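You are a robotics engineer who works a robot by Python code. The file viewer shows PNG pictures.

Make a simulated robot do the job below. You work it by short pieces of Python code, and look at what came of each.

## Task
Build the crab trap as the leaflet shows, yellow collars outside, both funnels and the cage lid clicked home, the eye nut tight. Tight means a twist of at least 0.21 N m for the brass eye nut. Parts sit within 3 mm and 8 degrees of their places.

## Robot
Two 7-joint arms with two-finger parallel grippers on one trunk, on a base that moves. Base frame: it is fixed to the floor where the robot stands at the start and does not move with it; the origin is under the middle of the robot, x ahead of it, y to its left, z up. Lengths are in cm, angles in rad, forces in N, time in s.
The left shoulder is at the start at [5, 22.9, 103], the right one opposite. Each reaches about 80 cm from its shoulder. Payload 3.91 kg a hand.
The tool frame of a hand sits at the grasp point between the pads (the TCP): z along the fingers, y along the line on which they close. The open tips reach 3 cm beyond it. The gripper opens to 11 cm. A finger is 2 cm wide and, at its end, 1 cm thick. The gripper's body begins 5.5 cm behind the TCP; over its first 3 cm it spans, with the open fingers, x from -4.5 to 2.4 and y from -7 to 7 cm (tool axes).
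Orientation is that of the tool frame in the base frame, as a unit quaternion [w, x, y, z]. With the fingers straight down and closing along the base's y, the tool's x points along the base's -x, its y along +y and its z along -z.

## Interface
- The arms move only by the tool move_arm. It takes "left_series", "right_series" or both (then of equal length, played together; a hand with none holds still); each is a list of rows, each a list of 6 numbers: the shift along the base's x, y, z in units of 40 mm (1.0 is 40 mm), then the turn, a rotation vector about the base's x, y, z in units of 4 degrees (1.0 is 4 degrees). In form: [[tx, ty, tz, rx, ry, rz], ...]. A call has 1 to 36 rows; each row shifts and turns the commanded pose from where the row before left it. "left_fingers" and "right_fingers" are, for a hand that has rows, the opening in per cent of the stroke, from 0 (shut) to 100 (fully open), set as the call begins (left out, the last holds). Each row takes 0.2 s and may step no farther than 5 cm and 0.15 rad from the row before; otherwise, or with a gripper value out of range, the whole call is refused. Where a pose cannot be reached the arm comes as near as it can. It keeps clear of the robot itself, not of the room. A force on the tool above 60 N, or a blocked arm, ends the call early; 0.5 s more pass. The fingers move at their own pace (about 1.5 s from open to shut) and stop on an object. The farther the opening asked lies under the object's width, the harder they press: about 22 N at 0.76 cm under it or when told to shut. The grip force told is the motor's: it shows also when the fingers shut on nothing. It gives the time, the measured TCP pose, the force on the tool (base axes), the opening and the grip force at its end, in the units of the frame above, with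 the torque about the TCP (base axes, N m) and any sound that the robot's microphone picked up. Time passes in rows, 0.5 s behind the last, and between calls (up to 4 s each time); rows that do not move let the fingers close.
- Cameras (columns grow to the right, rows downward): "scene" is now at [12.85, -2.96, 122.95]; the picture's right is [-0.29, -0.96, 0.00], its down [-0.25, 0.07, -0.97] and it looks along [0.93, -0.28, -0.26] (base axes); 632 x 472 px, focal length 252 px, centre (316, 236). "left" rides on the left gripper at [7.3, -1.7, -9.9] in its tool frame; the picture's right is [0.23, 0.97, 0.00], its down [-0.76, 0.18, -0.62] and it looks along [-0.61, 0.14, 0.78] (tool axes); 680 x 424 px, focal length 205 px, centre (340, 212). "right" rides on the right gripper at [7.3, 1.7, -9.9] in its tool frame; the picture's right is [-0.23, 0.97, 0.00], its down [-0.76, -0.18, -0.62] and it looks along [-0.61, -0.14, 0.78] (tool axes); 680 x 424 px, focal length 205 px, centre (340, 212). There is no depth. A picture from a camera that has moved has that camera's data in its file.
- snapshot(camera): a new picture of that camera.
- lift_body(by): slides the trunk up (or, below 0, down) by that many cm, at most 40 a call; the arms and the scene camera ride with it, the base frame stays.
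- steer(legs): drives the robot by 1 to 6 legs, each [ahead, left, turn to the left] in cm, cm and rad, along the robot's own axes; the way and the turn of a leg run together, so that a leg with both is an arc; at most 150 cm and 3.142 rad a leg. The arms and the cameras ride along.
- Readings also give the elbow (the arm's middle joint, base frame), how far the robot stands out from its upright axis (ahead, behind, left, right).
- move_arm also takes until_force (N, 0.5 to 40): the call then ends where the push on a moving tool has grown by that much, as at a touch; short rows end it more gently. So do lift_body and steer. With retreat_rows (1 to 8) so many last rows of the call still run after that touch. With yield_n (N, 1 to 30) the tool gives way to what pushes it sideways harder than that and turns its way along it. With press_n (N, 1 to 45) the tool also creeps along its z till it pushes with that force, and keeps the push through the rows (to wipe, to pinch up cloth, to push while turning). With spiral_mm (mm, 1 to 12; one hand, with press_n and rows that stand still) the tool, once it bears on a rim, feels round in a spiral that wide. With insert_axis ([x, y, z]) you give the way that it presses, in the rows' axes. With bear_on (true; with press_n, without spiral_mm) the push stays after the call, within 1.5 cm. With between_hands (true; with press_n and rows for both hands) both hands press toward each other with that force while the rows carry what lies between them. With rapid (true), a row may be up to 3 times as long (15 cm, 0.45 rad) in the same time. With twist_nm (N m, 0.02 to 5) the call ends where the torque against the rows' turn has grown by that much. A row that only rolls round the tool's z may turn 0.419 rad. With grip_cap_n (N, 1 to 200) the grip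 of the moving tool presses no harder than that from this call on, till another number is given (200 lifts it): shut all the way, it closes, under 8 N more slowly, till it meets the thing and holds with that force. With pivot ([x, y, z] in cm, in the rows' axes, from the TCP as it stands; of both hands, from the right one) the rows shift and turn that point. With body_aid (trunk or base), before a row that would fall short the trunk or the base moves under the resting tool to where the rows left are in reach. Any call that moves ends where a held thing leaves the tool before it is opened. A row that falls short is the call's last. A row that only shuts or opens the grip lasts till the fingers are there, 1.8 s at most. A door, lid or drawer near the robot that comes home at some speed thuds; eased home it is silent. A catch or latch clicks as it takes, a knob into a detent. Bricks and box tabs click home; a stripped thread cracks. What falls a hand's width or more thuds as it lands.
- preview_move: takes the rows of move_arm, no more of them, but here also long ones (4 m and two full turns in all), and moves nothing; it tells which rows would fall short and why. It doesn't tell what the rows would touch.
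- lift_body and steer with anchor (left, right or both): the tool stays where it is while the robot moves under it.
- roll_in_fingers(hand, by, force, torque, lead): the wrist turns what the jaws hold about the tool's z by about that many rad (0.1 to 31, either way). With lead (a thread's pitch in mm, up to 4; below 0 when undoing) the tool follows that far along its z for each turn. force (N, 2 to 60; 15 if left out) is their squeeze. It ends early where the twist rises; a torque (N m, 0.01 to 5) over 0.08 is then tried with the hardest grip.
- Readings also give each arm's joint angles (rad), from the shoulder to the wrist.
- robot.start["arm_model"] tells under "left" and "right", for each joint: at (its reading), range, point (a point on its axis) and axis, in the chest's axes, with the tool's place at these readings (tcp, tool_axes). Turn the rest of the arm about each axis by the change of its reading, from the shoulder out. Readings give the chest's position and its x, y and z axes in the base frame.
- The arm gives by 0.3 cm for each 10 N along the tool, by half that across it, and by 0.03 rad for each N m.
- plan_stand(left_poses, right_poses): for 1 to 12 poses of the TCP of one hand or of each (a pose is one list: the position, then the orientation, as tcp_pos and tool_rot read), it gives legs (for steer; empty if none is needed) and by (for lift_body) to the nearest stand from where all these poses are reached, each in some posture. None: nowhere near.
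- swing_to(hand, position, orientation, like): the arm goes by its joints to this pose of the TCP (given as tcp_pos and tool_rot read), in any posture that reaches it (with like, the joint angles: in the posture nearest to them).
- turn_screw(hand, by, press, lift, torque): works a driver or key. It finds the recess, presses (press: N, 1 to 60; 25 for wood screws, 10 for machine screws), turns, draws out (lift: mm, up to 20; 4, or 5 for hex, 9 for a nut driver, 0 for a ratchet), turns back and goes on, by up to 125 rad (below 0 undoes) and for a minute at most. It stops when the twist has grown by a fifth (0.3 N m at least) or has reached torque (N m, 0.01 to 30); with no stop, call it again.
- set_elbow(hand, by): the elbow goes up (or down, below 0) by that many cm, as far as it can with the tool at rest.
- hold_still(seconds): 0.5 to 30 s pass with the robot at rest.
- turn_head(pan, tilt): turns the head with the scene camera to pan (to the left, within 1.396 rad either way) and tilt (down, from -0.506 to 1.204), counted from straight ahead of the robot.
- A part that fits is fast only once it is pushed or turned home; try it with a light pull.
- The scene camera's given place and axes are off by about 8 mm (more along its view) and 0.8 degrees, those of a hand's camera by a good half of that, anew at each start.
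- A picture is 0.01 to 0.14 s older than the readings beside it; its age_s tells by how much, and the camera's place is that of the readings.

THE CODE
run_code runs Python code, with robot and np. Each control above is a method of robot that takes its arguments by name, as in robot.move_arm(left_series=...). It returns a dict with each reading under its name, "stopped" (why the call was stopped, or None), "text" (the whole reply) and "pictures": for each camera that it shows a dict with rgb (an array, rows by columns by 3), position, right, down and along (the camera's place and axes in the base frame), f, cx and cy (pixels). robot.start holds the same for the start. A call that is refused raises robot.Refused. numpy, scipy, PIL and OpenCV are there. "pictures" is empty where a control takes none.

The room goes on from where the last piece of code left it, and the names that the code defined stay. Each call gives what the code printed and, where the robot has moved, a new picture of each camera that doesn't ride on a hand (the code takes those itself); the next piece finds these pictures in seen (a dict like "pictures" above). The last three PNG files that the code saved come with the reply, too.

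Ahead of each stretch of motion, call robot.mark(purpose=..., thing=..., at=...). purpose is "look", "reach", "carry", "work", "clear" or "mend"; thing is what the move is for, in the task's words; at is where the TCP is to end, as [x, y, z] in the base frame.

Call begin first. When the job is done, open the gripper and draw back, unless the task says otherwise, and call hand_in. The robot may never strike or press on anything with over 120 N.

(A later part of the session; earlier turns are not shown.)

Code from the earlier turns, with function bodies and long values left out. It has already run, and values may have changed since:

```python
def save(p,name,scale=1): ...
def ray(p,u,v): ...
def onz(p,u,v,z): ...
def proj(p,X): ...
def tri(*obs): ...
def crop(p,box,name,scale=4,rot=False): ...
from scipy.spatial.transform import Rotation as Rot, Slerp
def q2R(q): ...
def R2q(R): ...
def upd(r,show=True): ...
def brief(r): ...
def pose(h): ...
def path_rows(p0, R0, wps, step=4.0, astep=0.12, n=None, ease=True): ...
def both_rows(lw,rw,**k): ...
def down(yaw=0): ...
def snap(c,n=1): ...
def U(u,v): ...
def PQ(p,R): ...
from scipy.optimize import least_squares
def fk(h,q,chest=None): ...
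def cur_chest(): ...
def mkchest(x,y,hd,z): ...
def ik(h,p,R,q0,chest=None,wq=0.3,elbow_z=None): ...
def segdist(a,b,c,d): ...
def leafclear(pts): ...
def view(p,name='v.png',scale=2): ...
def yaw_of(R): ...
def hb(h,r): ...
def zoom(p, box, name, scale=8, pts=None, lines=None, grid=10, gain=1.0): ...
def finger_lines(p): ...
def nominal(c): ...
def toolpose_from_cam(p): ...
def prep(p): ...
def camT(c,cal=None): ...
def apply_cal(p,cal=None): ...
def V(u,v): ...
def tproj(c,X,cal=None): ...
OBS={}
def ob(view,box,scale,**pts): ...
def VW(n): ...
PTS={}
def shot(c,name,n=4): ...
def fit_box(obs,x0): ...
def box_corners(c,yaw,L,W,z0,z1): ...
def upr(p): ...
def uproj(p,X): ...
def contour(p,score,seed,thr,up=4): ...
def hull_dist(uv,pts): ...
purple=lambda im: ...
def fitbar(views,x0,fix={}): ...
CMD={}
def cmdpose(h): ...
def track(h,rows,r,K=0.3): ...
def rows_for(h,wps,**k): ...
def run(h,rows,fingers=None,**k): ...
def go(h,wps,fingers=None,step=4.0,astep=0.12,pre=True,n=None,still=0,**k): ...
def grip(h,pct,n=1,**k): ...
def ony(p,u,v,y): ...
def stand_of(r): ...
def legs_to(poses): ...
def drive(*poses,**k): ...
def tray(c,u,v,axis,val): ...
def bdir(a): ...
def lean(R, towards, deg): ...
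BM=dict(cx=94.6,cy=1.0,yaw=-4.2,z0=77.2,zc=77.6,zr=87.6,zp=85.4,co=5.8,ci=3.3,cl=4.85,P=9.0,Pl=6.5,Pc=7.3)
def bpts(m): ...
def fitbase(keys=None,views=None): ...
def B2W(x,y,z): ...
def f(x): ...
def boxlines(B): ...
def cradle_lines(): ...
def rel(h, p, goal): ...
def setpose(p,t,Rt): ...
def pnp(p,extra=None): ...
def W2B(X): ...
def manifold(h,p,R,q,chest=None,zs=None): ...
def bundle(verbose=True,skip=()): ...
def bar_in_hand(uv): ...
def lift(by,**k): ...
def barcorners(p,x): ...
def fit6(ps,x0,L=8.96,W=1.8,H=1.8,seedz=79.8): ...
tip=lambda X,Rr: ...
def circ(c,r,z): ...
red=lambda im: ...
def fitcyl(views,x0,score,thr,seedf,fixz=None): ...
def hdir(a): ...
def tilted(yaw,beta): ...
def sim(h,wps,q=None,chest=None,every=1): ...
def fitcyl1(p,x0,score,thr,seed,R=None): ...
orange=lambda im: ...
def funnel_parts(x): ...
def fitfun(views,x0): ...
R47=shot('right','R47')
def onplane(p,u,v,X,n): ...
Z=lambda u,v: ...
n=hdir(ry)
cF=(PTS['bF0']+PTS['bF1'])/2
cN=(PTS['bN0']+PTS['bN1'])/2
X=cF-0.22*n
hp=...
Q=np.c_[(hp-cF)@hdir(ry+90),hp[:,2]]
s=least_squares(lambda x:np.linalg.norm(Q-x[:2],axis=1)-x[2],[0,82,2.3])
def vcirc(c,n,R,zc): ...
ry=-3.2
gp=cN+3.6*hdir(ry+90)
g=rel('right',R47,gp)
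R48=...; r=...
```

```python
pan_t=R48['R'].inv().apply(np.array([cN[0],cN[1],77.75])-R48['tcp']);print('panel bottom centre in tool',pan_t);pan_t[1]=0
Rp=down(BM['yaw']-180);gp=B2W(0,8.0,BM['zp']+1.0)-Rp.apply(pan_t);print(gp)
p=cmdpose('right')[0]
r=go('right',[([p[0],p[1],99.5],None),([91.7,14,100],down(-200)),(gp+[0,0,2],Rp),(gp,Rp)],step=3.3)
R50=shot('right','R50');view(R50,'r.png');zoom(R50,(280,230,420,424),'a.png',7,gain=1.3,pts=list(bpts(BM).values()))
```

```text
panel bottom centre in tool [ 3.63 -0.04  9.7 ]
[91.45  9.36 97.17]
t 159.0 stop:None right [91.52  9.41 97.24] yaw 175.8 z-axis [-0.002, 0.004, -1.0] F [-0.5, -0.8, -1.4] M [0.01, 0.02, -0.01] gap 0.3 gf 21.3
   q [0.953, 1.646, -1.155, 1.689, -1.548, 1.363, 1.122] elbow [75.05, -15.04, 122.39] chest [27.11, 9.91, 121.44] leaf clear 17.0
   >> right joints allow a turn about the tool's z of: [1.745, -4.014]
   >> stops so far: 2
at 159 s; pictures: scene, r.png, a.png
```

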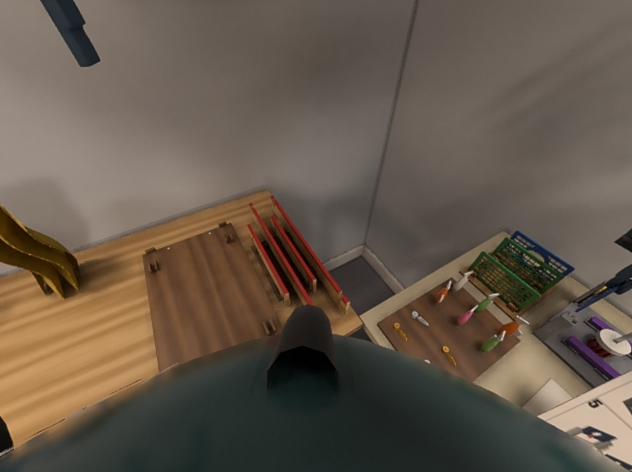

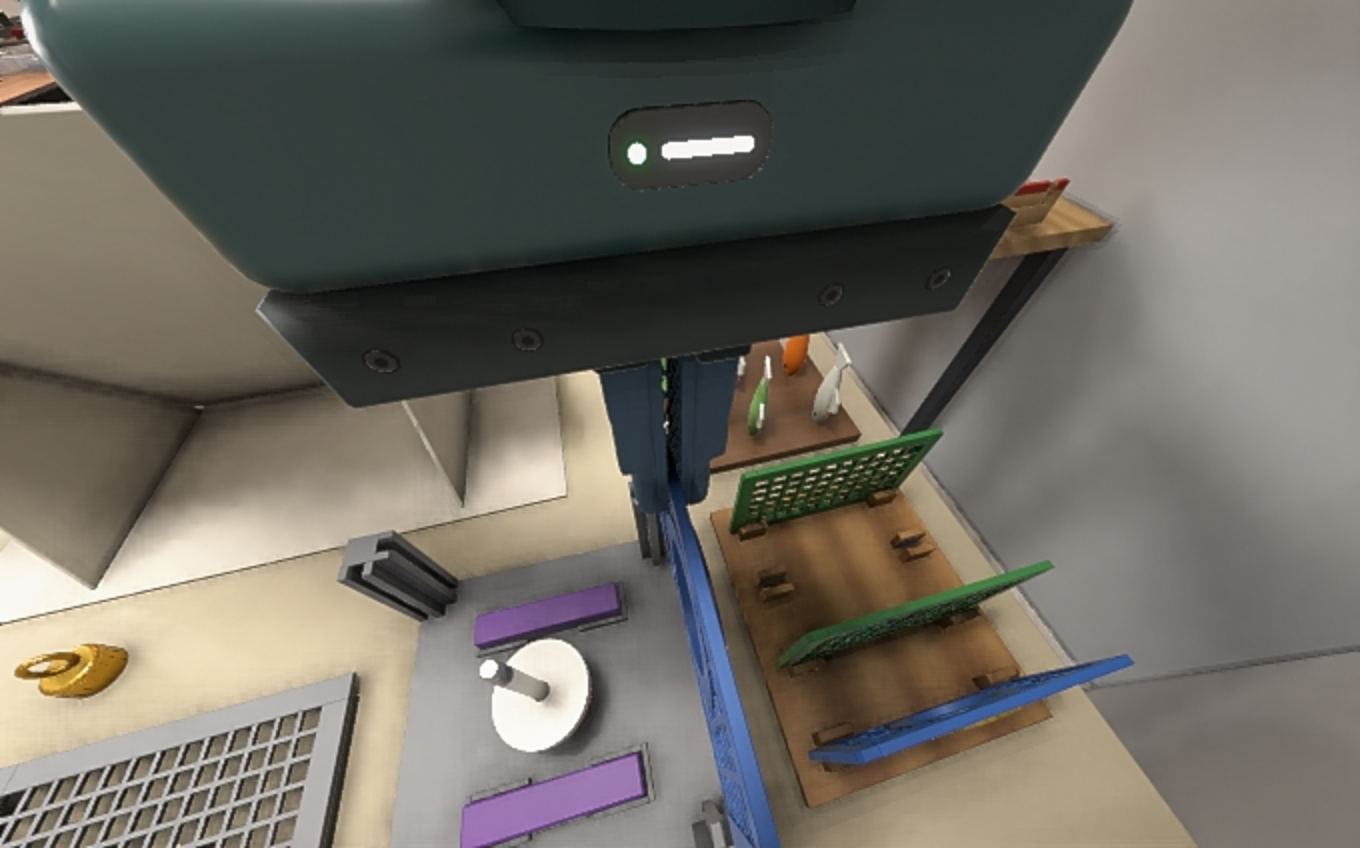

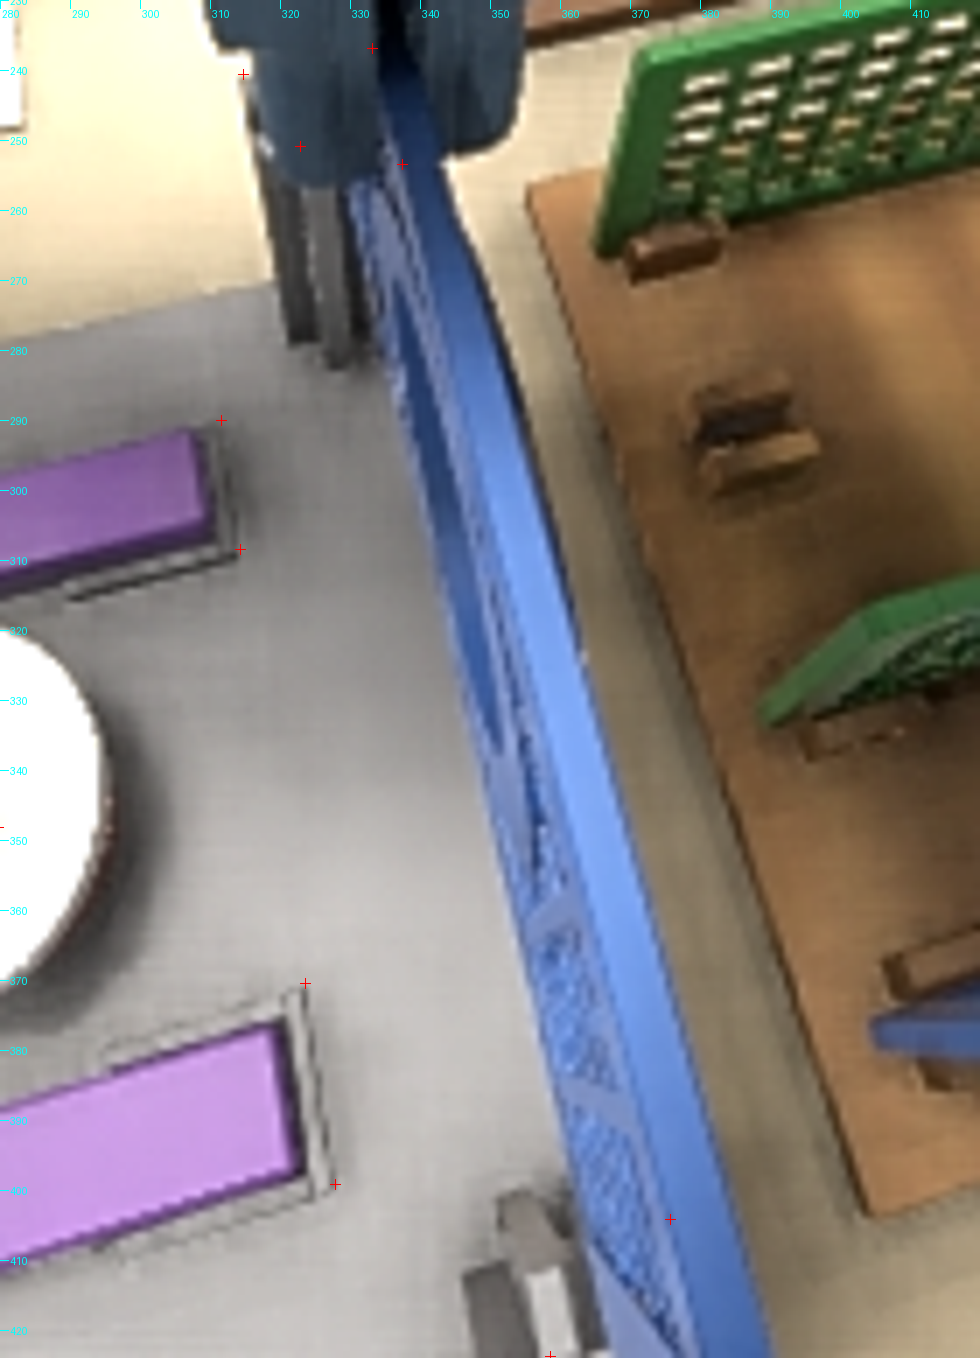

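```python
ob('R50',(280,230),7,cFL1=(238,553),cFL2=(219,422),cBL2=(304,984),cBL1=(334,1186))
zoom(R50,(160,240,300,360),'a.png',8,pts=list(bpts(BM).values()))
for uv in[(385,375),(430,575),(520,945),(610,1350)]: print('bottom edge',tray('right',280+uv[0]/7,230+uv[1]/7,2,9.7))
for uv in[(445,170),(640,850),(772,1350)]: print('top edge',tray('right',280+uv[0]/7,230+uv[1]/7,2,1.3))
```

```text
bottom edge [0.7  0.26 9.7 ]
bottom edge [3.36 0.26 9.7 ]
bottom edge [7.31 0.18 9.7 ]
bottom edge [10.6  0.2  9.7]
top edge [ 1.92 -0.19  1.3 ]
top edge [ 7.13 -0.25  1.3 ]
top edge [ 9.57 -0.21  1.3 ]
at 159 s; pictures: a.png
```

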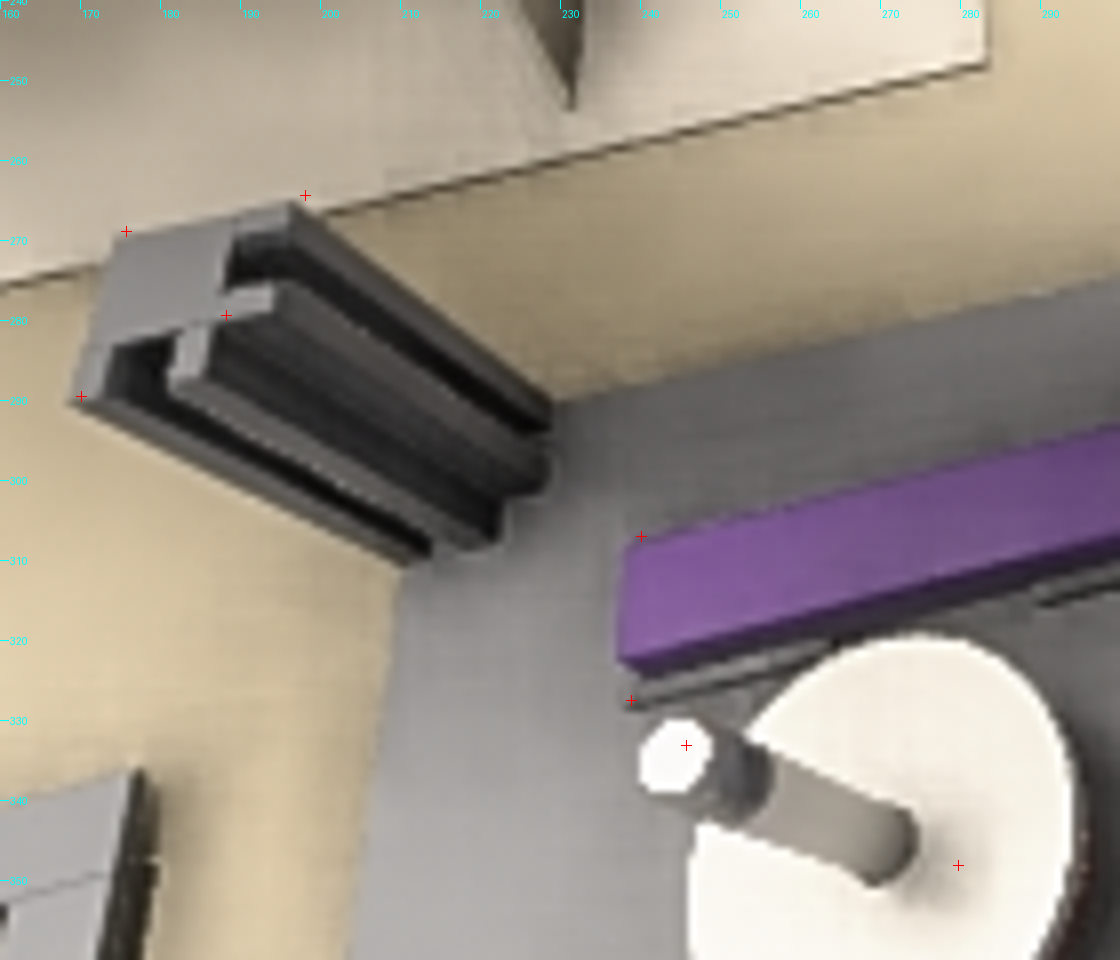

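```python
ob('R50',(160,240),8,pFRo=(116,236),pFRa=(294,200),pFRb=(68,403),rodt=(676,756),cFR1=(623,705),foot=(986,66))
pnp(R50)
print('panel bottom centre in base',W2B(R50['tcp']+R50['R'].apply(pan_t)),'yaw',yaw_of(R50['R'])-180-BM['yaw'])
d=B2W(0,8.0,0)-(R50['tcp']+R50['R'].apply(pan_t));print(d[:2])
rows=[[d[0]/4,d[1]/4,-0.3/4,0,0,0]]+[[0,0,-0.3/4,0,0,0]]*5+[[0,0,-0.5/4,0,0,0]]*14+[[0,0,-0.2/4,0,0,0]]*7
r=run('right',rows,until_force=7)
R51=shot('right','R51');view(R51,'r.png');print('bottom',W2B(R51['tcp']+R51['R'].apply(pan_t)))
```

```text
pnp R50 shift [-0.05  0.07 -0.07] rot [-0.01 -0.05 -0.11] tcp [91.55  9.35 97.33] {'rodt': [0.1, -0.4], 'cBL1': [-0.2, 0.5], 'cBL2': [-0.3, 0.5], 'cFL1': [-0.2, -0.1], 'cFL2': [-0.2, 0.0], 'cFR1': [0.3, -0.0], 'pFRo': [-0.0, -0.0], 'pFRa': [0.3, -0.1], 'pFRb': [0.3, -0.1]}
panel bottom centre in base [ 0.1   8.   87.63] yaw -0.05305116650001285
[-0.1  0. ]
t 164.9 stop:stopped in row 27 (right hand): the force on the tool changed by as much as was asked; the commanded pose now lies on the row's line, as far along as the tool got right [91.49  9.27 87.57] yaw 175.8 z-axis [-0.002, 0.004, -1.0] F [0.6, -0.5, 0.3] M [-0.01, 0.09, 0.01] gap 0.3 gf 21.7
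   q [0.808, 1.539, -1.265, 1.587, -1.6, 1.114, 1.122] elbow [76.58, -13.07, 120.06] chest [27.08, 9.91, 121.44] leaf clear 12.0
   >> right joints allow a turn about the tool's z of: [1.745, -4.014]
   >> stops so far: 2
   >> stopped in row 27 (right hand): the force on the tool changed by as much as was asked; the commanded pose now lies on the row's line, as far along as the tool got
bottom [-0.04  7.98 77.95]
at 165 s; pictures: scene, r.png
```

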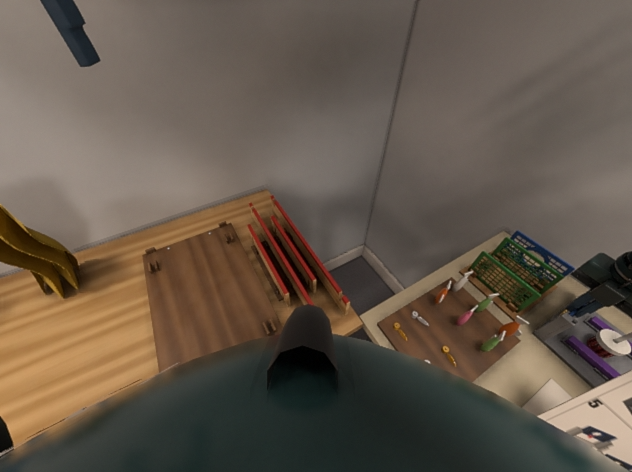

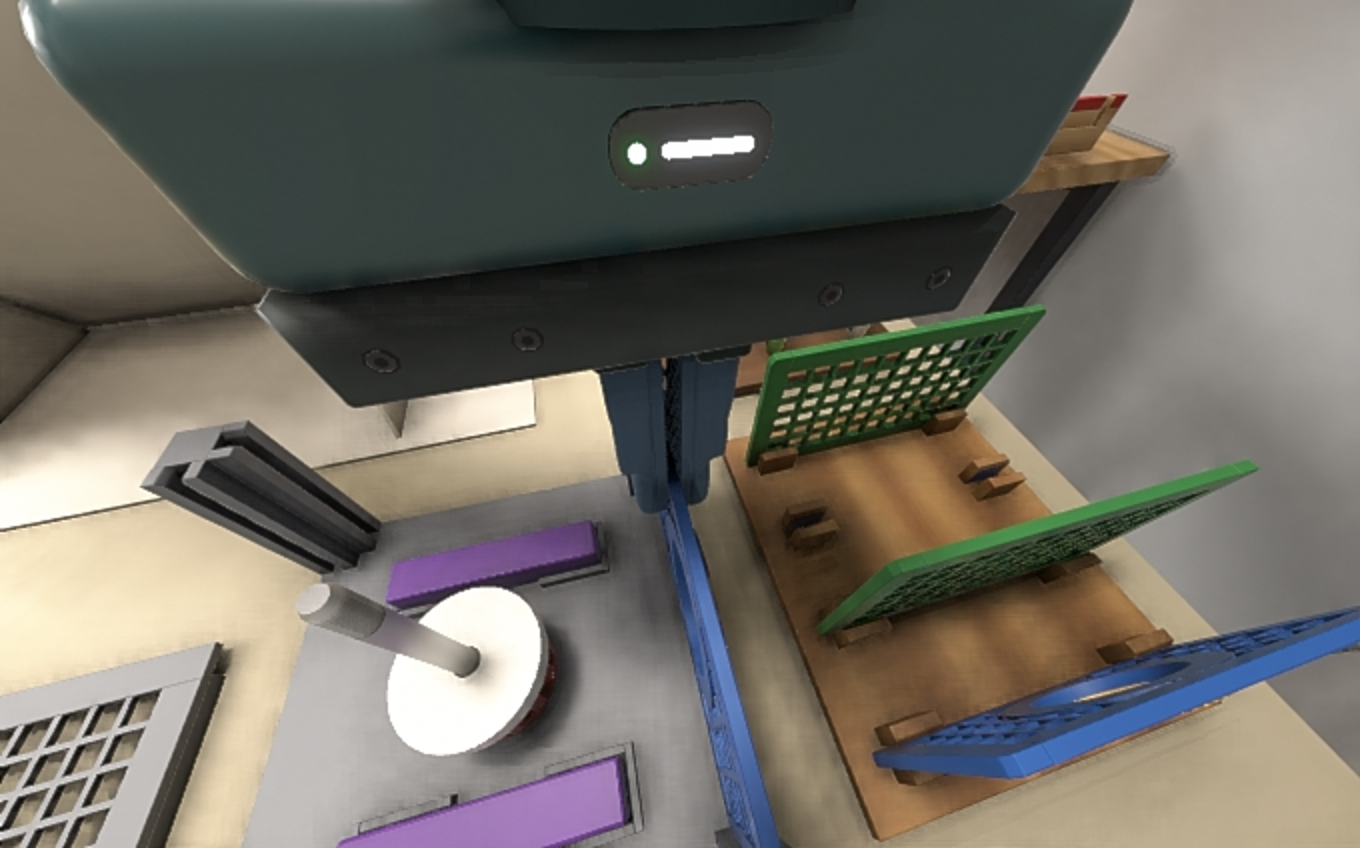

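```python
robot.mark(purpose='work',thing='trap base',at=list(map(float,pose('right')[0]-1.5*bdir(90))))
rows=[list(-0.15*bdir(90)/4)+[0,0,0]]*11
r=run('right',rows,until_force=11)
R52=shot('right','R52');view(R52,'r.png')
```

```text
t 167.5 stop:None right [91.3   8.17 87.69] yaw 176.2 z-axis [0.002, 0.01, -1.0] F [0.8, 5.8, -1.1] M [0.12, -0.04, 0.09] gap 0.3 gf 22.0
   q [0.791, 1.581, -1.278, 1.613, -1.581, 1.073, 1.098] elbow [75.77, -13.68, 120.7] chest [27.11, 9.92, 121.52] leaf clear 12.1
   >> right joints allow a turn about the tool's z of: [1.92, -4.014]
   >> stops so far: 2
at 168 s; pictures: scene, r.png
```

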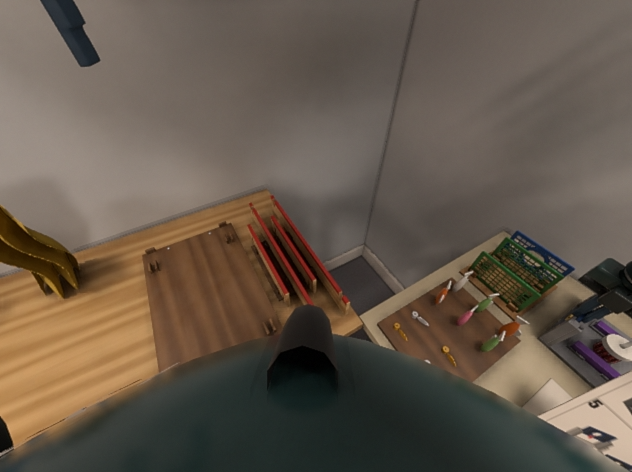

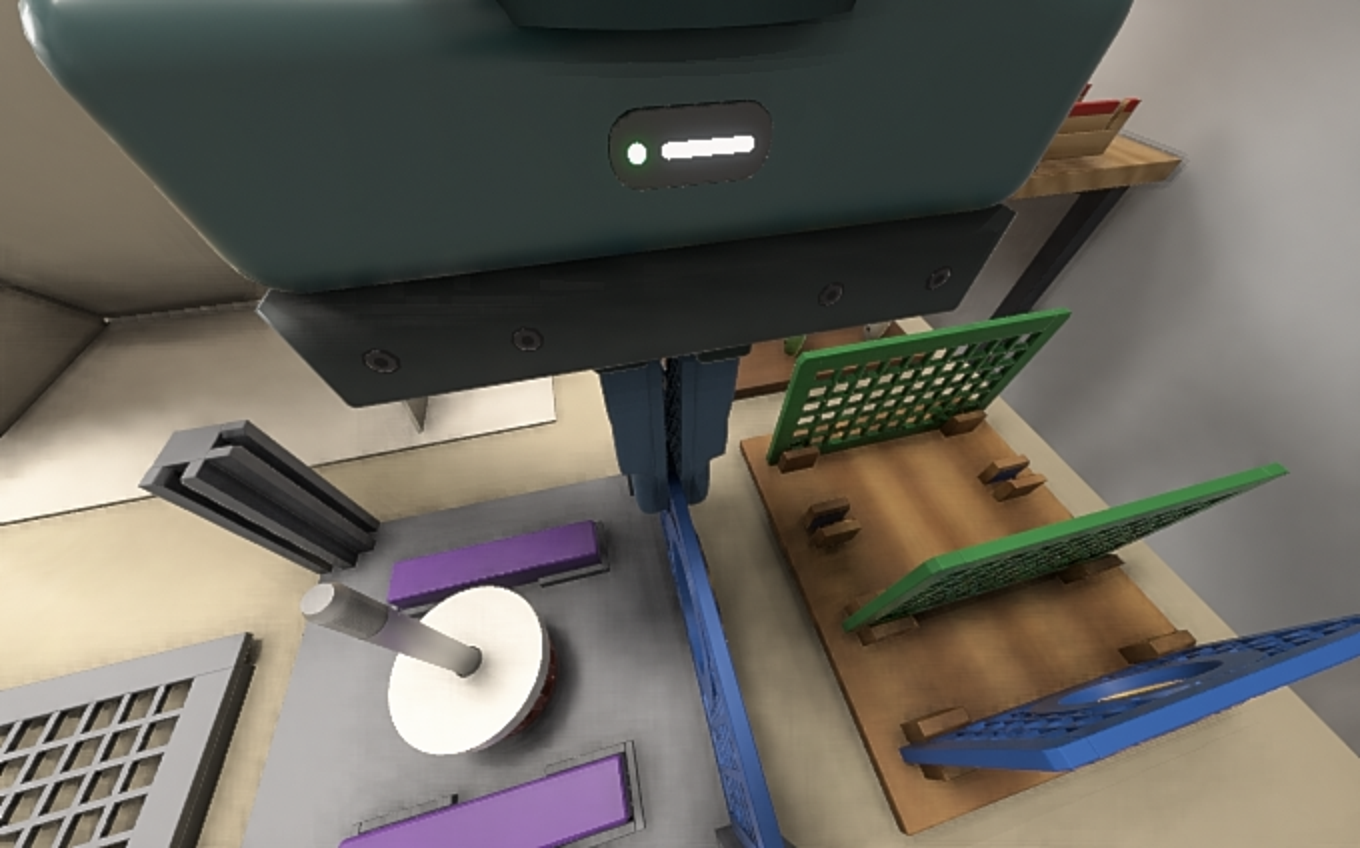

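```python
BM0=dict(BM)
def locbase(p,box,scale,**picks):
    ks=list(picks);uv=np.array([[box[0]+picks[k][0]/scale,box[1]+picks[k][1]/scale] for k in ks]);t,Rt=toolpose_from_cam(p)
    def f(x):
        m=dict(BM);m['cx'],m['cy'],m['yaw']=x[:3];B=bpts(m);X=np.array([B[k] for k in ks])
        return np.r_[((tproj(p['cam'],(Rot.from_rotvec([x[4],x[5],0])*Rt).inv().apply(X-t-[0,0,x[3]]))-uv)/0.6).ravel(),x[3]/0.12,x[4:]/0.002]
    s=least_squares(f,[BM['cx'],BM['cy'],BM['yaw'],0,0,0],loss='soft_l1',f_scale=2);x=s.x
    BM['cx'],BM['cy'],BM['yaw']=map(float,x[:3]);setpose(p,t+[0,0,x[3]],Rot.from_rotvec([x[4],x[5],0])*Rt)
    print('base',x[:3],'dz %.2f'%x[3],'tilt',np.degrees(x[4:]),{k:(s.fun[2*i:2*i+2]*0.6).round(1).tolist() for i,k in enumerate(ks)})
locbase(R52,(0,0),2,pFRo=(173,432),pFRa=(246,420),pFRb=(139,485),rodt=(318,601),cFL1=(609,568),cBL2=(633,741),cBL1=(644,830))
robot.mark(purpose='clear',thing='blue panel',at=[91.3,8.2,92])
r=run('right',[list(0.3*bdir(90)/4)+[0,0,0]])
r=grip('right',22)
cF=(PTS['bF0']+PTS['bF1'])/2
gp=cF-3.6*hdir(ry+90);gp[2]=86.15-1.7+3;print(gp)
robot.mark(purpose='reach',thing='second blue panel',at=list(map(float,gp)))
p=cmdpose('right')[0]
wps=[(p+[0,0,5],down(-180)),([98,14,93.5],down(-125)),(gp+[0,0,4],down(ry-90))]
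sim('right',wps+[(gp,down(ry-90))])
r=go('right',wps,step=3)
R53=shot('right','R53');view(R53,'r.png');zoom(R53,(280,170,420,424),'a.png',5,gain=1.3,pts=[PTS['bF0'],PTS['bF1']],lines=[[PTS['bF0'],PTS['bF1']]])
```

```text
base [94.49  0.02 -3.49] dz 0.00 tilt [-0.01 -0.11] {'pFRo': [0.3, -0.2], 'pFRa': [0.5, -0.0], 'pFRb': [-0.6, 0.9], 'rodt': [-0.1, -0.7], 'cFL1': [-0.1, 0.4], 'cBL2': [-0.3, 0.1], 'cBL1': [0.3, 0.1]}
t 168.1 stop:None right [91.31  8.18 87.67] yaw 176.1 z-axis [0.002, 0.006, -1.0] F [1.0, 2.8, 0.4] M [0.03, 0.02, 0.13] gap 0.3 gf 22.7
   q [0.791, 1.576, -1.276, 1.609, -1.587, 1.08, 1.101] elbow [76.2, -13.66, 120.62] chest [27.1, 9.87, 121.53] leaf clear 12.1
   >> right joints allow a turn about the tool's z of: [1.92, -4.014]
   >> stops so far: 2
t 168.9 stop:None right [91.15  8.09 87.54] yaw 175.5 z-axis [0.002, 0.006, -1.0] F [-0.6, -0.7, -0.2] M [-0.01, 0.01, 0.01] gap 2.42 gf 0.0
   q [0.789, 1.578, -1.276, 1.609, -1.585, 1.079, 1.108] elbow [75.84, -13.74, 120.66] chest [27.03, 9.89, 121.43] leaf clear 12.0
   >> right joints allow a turn about the tool's z of: [1.92, -4.014]
   >> stops so far: 2
[101.7   17.84  87.45]
  sim [91.3   8.03 92.58] err 0.00 0.0 [ 0.85  1.64 -1.21  1.67 -1.56  1.21  1.03] elbow [ 75.17 -15.04 122.16] wrist [ 91.3    8.03 111.58] clear 14.6
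  sim [98.  14.  93.5] err 0.01 0.0 [ 1.02  1.35 -1.17  1.28 -1.64  1.41 -0.05] elbow [ 78.22  -8.08 117.58] wrist [ 97.99  14.   112.5 ] clear 13.8
  sim [101.7   17.84  91.45] err 0.01 0.0 [ 1.11  1.13 -1.2   0.94 -1.7   1.42 -0.73] elbow [ 79.26  -1.58 115.33] wrist [101.69  17.83 110.45] clear 11.9
  sim [101.7   17.84  87.45] err 0.00 0.0 [ 1.04  1.07 -1.2   0.86 -1.69  1.33 -0.77] elbow [ 79.    -0.48 113.77] wrist [101.7   17.84 106.45] clear 10.2
t 172.6 stop:None right [101.76  17.96  91.32] yaw -93.2 z-axis [-0.001, 0.001, -1.0] F [0.1, 0.3, 0.8] M [0.03, 0.02, -0.02] gap 2.42 gf 0.0
   q [1.049, 1.115, -1.094, 0.935, -1.747, 1.438, -0.742] elbow [79.2, -1.47, 114.55] chest [27.03, 9.89, 121.43] leaf clear 11.1
   >> right joints allow a turn about the tool's z of: [3.665, -2.269]
   >> stops so far: 2
at 173 s; pictures: scene, r.png, a.png
```

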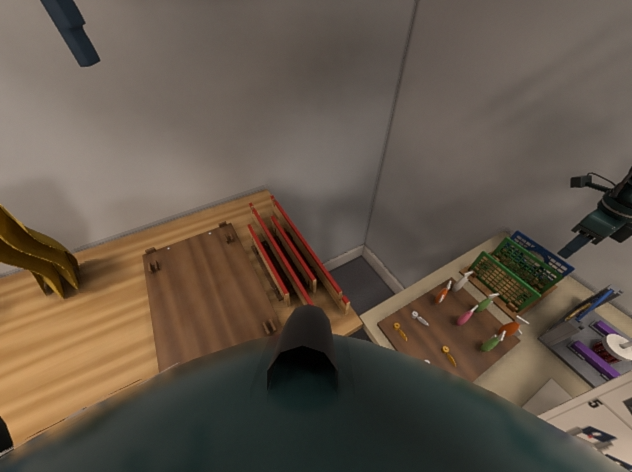

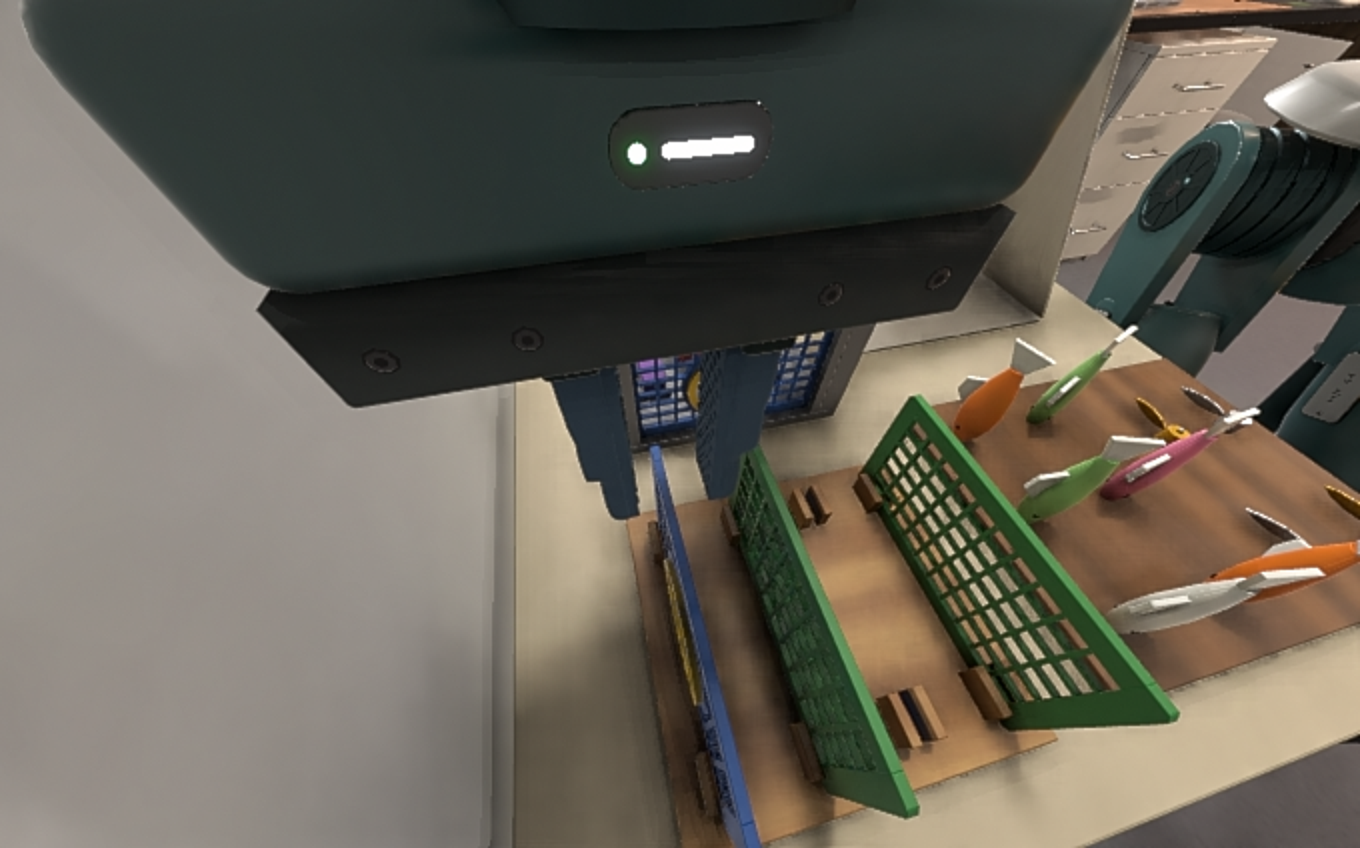

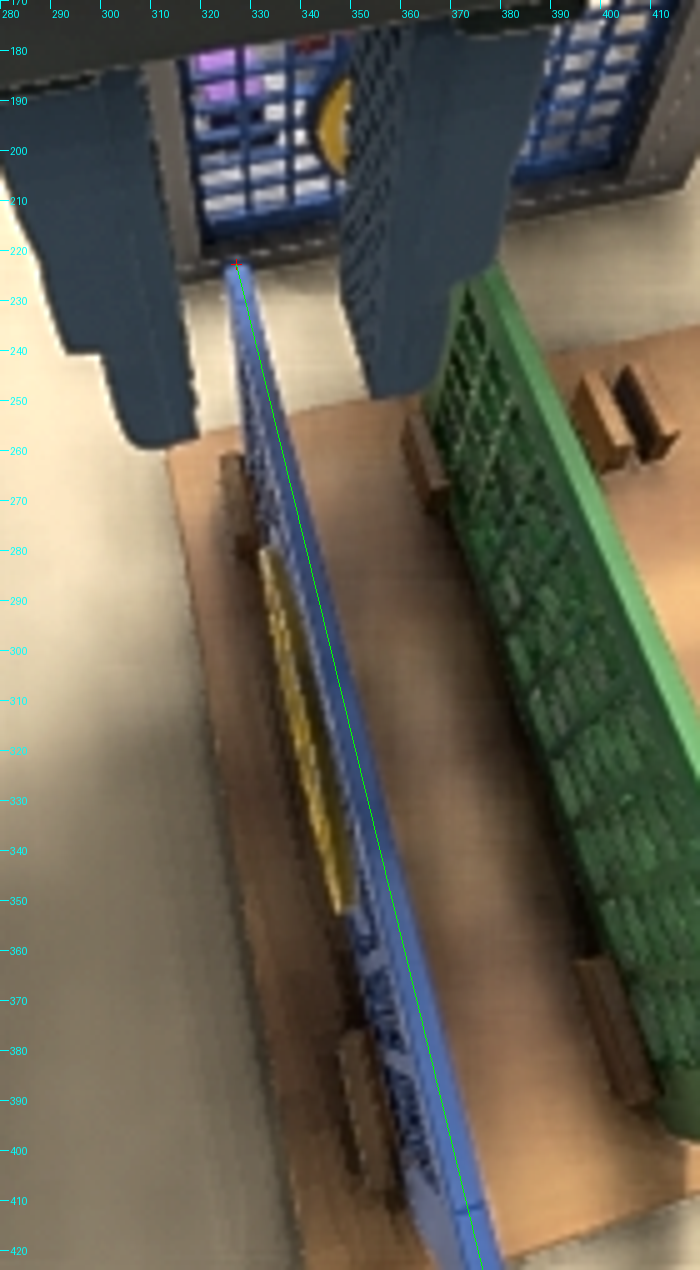

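```python
g=rel('right',R53,gp)
r=go('right',[(g,down(ry-90))],step=2)
r=grip('right',0,n=3)
R54=shot('right','R54')
pan_t=R54['R'].inv().apply(np.array([cF[0],cF[1],77.75])-R54['tcp']);print('panel bottom centre in tool',pan_t);pan_t[1]=0
Rp=down(BM['yaw']-180);gp=B2W(0,-8.0,BM['zp']+1.0)-Rp.apply(pan_t);print(gp)
robot.mark(purpose='carry',thing='second blue panel',at=list(map(float,gp-[0,0,9.5])))
p=cmdpose('right')[0]
wps=[(p+[0,0,3],None),([p[0]-0.3,p[1],100.8],None),([92,-1,101],down(-170)),(gp+[0,0,3],Rp),(gp,Rp)]
sim('right',[(w[0],w[1] or down(-93)) for w in wps]+[(gp-[0,0,9.5],Rp)])
r=go('right',wps,step=3.3)
R55=shot('right','R55');view(R55,'r.png');zoom(R55,(300,230,580,424),'a.png',5,gain=1.3,pts=list(bpts(BM).values()))
```

```text
t 173.7 stop:None right [101.7   17.79  87.47] yaw -93.2 z-axis [-0.001, 0.001, -1.0] F [-0.4, -0.1, -0.2] M [-0.02, -0.02, 0.02] gap 2.42 gf 0.1
   q [0.99, 1.07, -1.103, 0.864, -1.74, 1.356, -0.768] elbow [79.09, -0.66, 113.3] chest [27.03, 9.89, 121.43] leaf clear 9.6
   >> right joints allow a turn about the tool's z of: [3.665, -2.094]
   >> stops so far: 2
t 174.9 stop:None right [101.71  17.8   87.48] yaw -93.2 z-axis [-0.001, 0.001, -1.0] F [0.1, -0.4, -0.3] M [-0.01, -0.02, 0.04] gap 0.31 gf 21.5
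   q [0.99, 1.068, -1.103, 0.864, -1.742, 1.356, -0.768] elbow [79.09, -0.66, 113.3] chest [27.03, 9.89, 121.43] leaf clear 9.6
   >> right joints allow a turn about the tool's z of: [3.665, -2.094]
   >> stops so far: 2
panel bottom centre in tool [3.54 0.08 9.82]
[90.47 -7.75 97.29]
  sim [101.7   17.84  90.5 ] err 0.00 0.0 [ 1.04  1.1  -1.1   0.92 -1.75  1.42 -0.75] elbow [ 79.06  -1.34 114.29] wrist [101.7   17.84 109.5 ] clear 10.8
  sim [101.4   17.84 100.8 ] err 0.00 0.0 [ 1.21  1.18 -1.06  1.04 -1.78  1.66 -0.7 ] elbow [ 79.5   -2.64 117.61] wrist [101.4   17.84 119.8 ] clear 14.1
  sim [ 92  -1 101] err 0.01 0.0 [ 1.19  1.9  -1.37  1.71 -1.47  1.4   0.63] elbow [ 70.03 -20.94 124.84] wrist [ 92.01  -1.   120.  ] clear 18.8
  sim [ 90.47  -7.75 100.29] err 0.00 0.0 [ 1.2   2.07 -1.47  1.73 -1.43  1.33  0.71] elbow [ 66.07 -23.84 126.31] wrist [ 90.47  -7.75 119.29] clear 17.5
  sim [90.47 -7.75 97.29] err 0.00 0.0 [ 1.2   2.04 -1.55  1.72 -1.45  1.24  0.71] elbow [ 66.72 -23.46 125.94] wrist [ 90.47  -7.75 116.29] clear 15.9
  sim [90.47 -7.75 87.79] err 0.00 0.0 [ 1.15  1.9  -1.8   1.62 -1.44  0.94  0.72] elbow [ 69.98 -21.06 124.31] wrist [ 90.47  -7.75 106.79] clear 11.8
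t 179.3 stop:None right [90.66 -7.75 97.35] yaw 176.7 z-axis [-0.006, -0.008, -1.0] F [-0.9, 0.4, 0.8] M [-0.01, -0.01, 0.01] gap 0.31 gf 21.9
   q [1.023, 2.042, -1.47, 1.716, -1.377, 1.161, 0.702] elbow [67.66, -22.42, 128.19] chest [27.16, 9.86, 121.59] leaf clear 16.1
   >> right joints allow a turn about the tool's z of: [2.269, -3.665]
   >> stops so far: 2
at 179 s; pictures: scene, r.png, a.png
```

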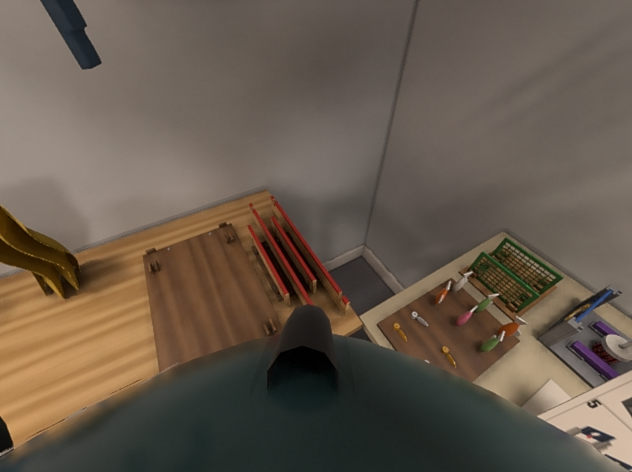

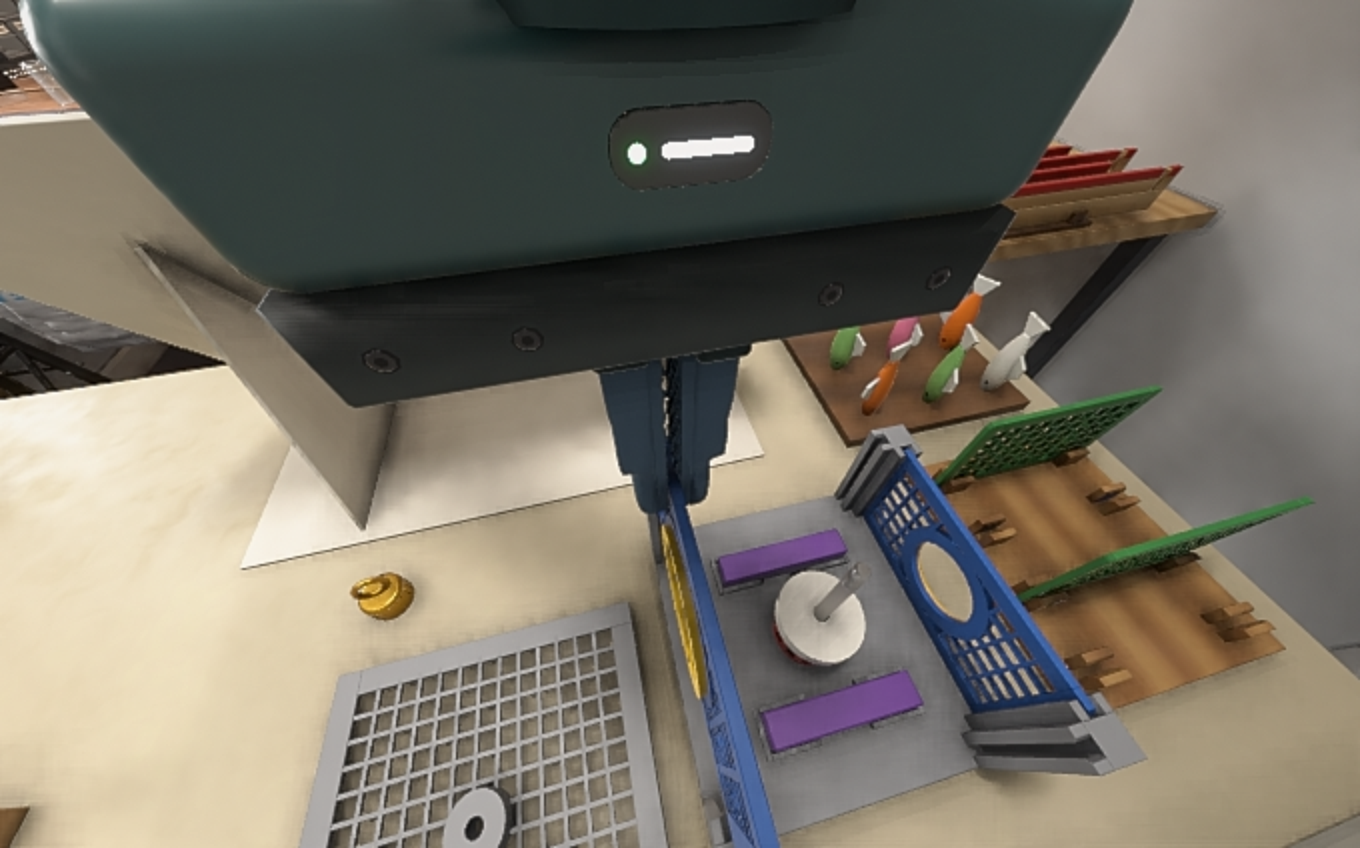

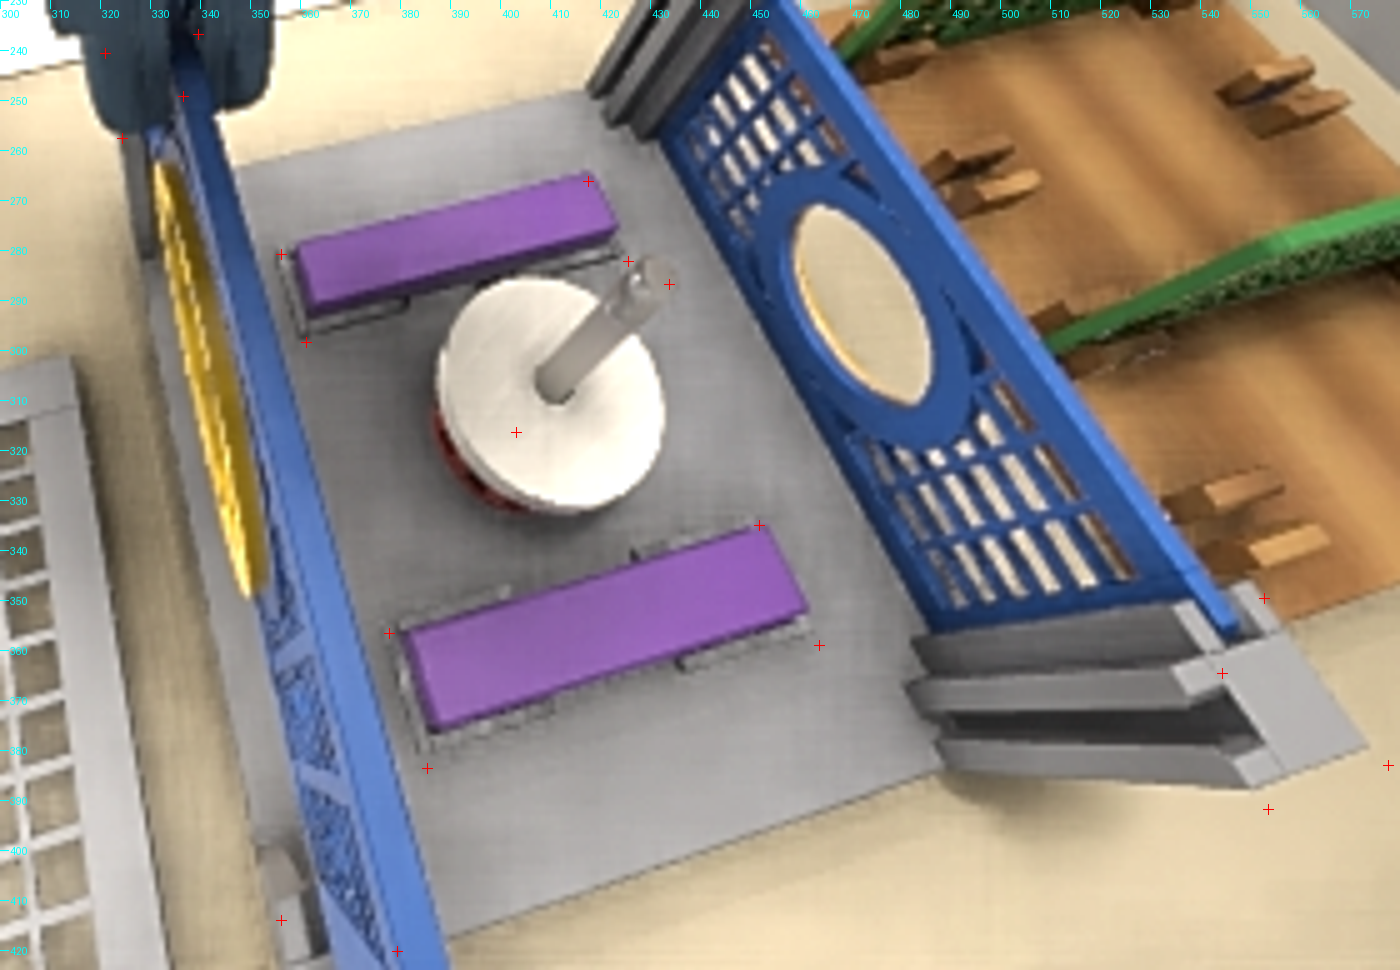

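```python
import inspect
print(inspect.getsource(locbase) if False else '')
print(BM)
out=locbase(R55,(300,230),5,pBLo=(1369,746),pBLa=(1252,790),pBLb=(1247,581),pBLc=(1208,658),rodt=(650,274),cFR1=(303,333),cBR1=(423,752),cBR2=(386,622),cBL1=(813,628))
print(out)
print(BM)
d=B2W(0,-8.0,0)-(R55['tcp']+R55['R'].apply(pan_t)); print(d, yaw_of(R55['R']))
view(R55,'r55.png')
```

```text
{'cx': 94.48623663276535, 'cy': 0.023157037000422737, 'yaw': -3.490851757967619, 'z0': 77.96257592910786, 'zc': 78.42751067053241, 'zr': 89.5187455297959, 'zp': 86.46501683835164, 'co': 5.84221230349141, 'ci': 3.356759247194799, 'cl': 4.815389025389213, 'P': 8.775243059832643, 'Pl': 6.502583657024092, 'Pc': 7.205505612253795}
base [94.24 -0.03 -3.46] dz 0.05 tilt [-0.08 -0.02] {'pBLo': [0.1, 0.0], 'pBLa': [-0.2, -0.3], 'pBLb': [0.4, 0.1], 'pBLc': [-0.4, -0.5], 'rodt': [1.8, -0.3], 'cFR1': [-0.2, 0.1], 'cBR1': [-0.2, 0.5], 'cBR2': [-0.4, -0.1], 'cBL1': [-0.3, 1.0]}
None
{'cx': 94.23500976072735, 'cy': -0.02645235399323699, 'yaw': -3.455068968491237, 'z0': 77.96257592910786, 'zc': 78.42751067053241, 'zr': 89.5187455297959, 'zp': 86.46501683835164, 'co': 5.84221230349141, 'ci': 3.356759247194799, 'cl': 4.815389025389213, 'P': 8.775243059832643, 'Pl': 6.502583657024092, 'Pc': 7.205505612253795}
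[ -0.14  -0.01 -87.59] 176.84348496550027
at 179 s; pictures: r55.png
```

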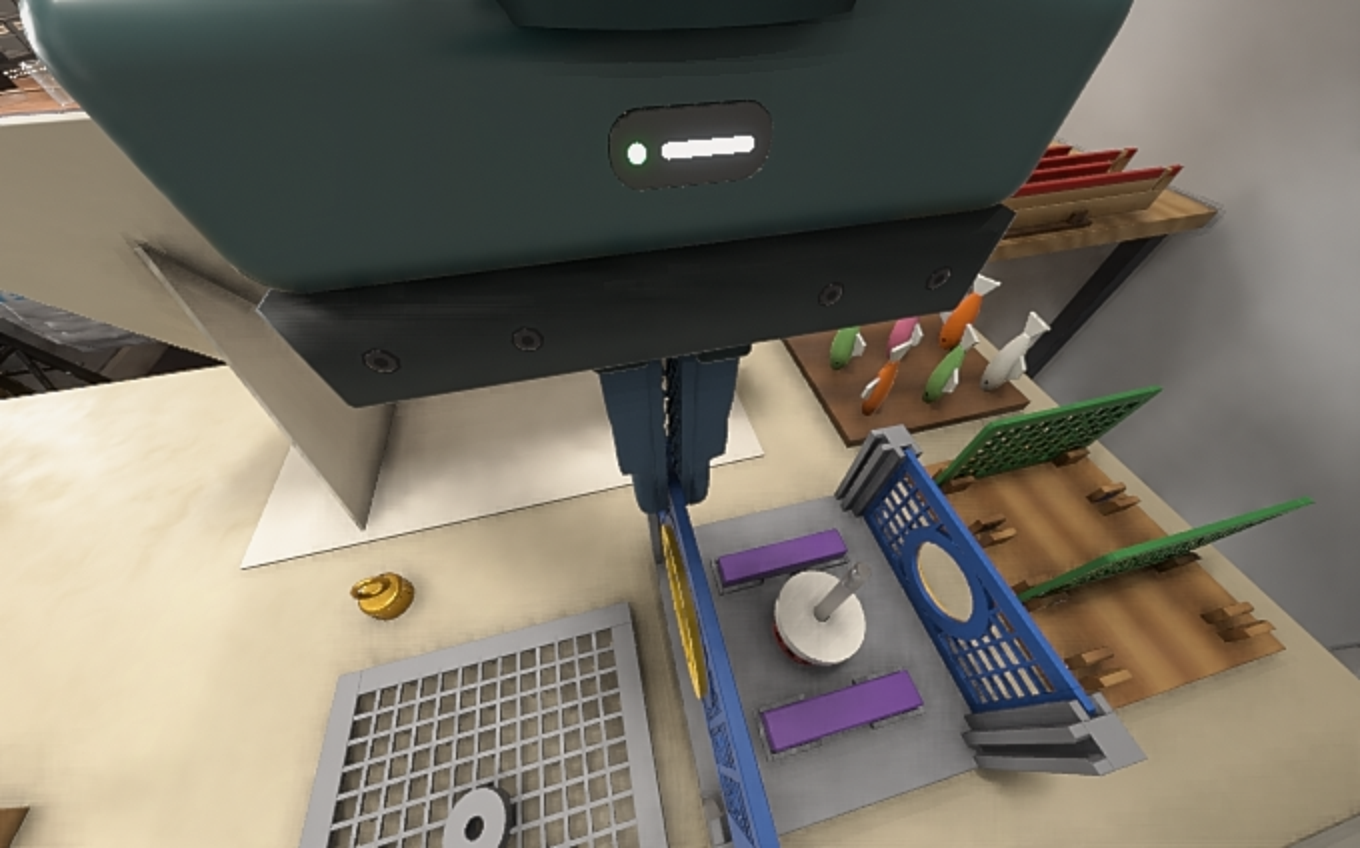

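```python
BY=BM['yaw']
robot.mark(purpose="carry",thing="blue panel with yellow collar",at=[90.5,-7.75,87.7])
rows=[[d[0]/4,d[1]/4,-0.3/4,0,0,-0.2/4]]+[[0,0,-0.3/4,0,0,0]]*5+[[0,0,-0.5/4,0,0,0]]*14+[[0,0,-0.2/4,0,0,0]]*7
r=run('right',rows,None,until_force=7)
print(r['text'][:900])
R56=shot('right','R56'); view(R56,'r56.png')
print(R56['tcp']+R56['R'].apply(pan_t))
```

```text
t 185.3 stop:stopped in row 27 (right hand): the force on the tool changed by as much as was asked; the commanded pose now lies on the row's line, as far along as the tool got right [90.38 -7.77 87.58] yaw 176.1 z-axis [0.002, -0.008, -1.0] F [1.0, -0.2, 0.5] M [0.01, -0.1, -0.01] gap 0.31 gf 22.2
   q [0.969, 1.89, -1.691, 1.625, -1.391, 0.878, 0.723] elbow [70.88, -20.17, 125.65] chest [27.12, 9.89, 121.34] leaf clear 12.1
   >> right joints allow a turn about the tool's z of: [2.269, -3.665]
   >> stops so far: 2
   >> stopped in row 27 (right hand): the force on the tool changed by as much as was asked; the commanded pose now lies on the row's line, as far along as the tool got
clock: 185.3
left_tcp_pos: [25.19, 58.72, 130.86]
left_tool_rot: [0.0, -0.478, 0.878, 0.0]
left_ft_force: [-0.3, 0.8, -0.7]
left_moment: [-0.04, -0.01, -0.01]
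left_finger_gap: 10.99
left_gripper_force: 0.1
left_joint angles: [2.513, 0.866, -1.939, 1.599, -0.963, 1.925, -2.41]
left_elbow: [-1.35, 49.56, 138.52]
right_tcp_pos: [90.38, -7.77, 87.58]
right_tool_rot: [0.004, 0.999, -0.034, 0.001]
right_ft_force: [1.0, -0.2, 0.5]
right_moment: [0.01, -0.1, -0.01]
right_finger_gap: 0.31
right_gripper_force: 22.2
right_joint angles: [0.969, 1.89, -1.691, 1.625, -1.391, 0.878, 0.723]
right_elbow: [70.88, -20.17, 125.65]
right joints allow a turn about the tool's z of: [2.269, -3.665]
trunk travel left (down, up): [-43.4, 6.9]
robot x, y, heading: [26.75, 10.16, 0.996]
stands out: [44.8, 29.5, 52.3, 72.4]
chest position: [27.12, 9.89, 121.34]
chest axes: [[0.5426, 0.84, 0.0], [-0.84, 0.5426, -0.00
[93.98 -8.18 77.94]
at 185 s; pictures: scene, r56.png
```

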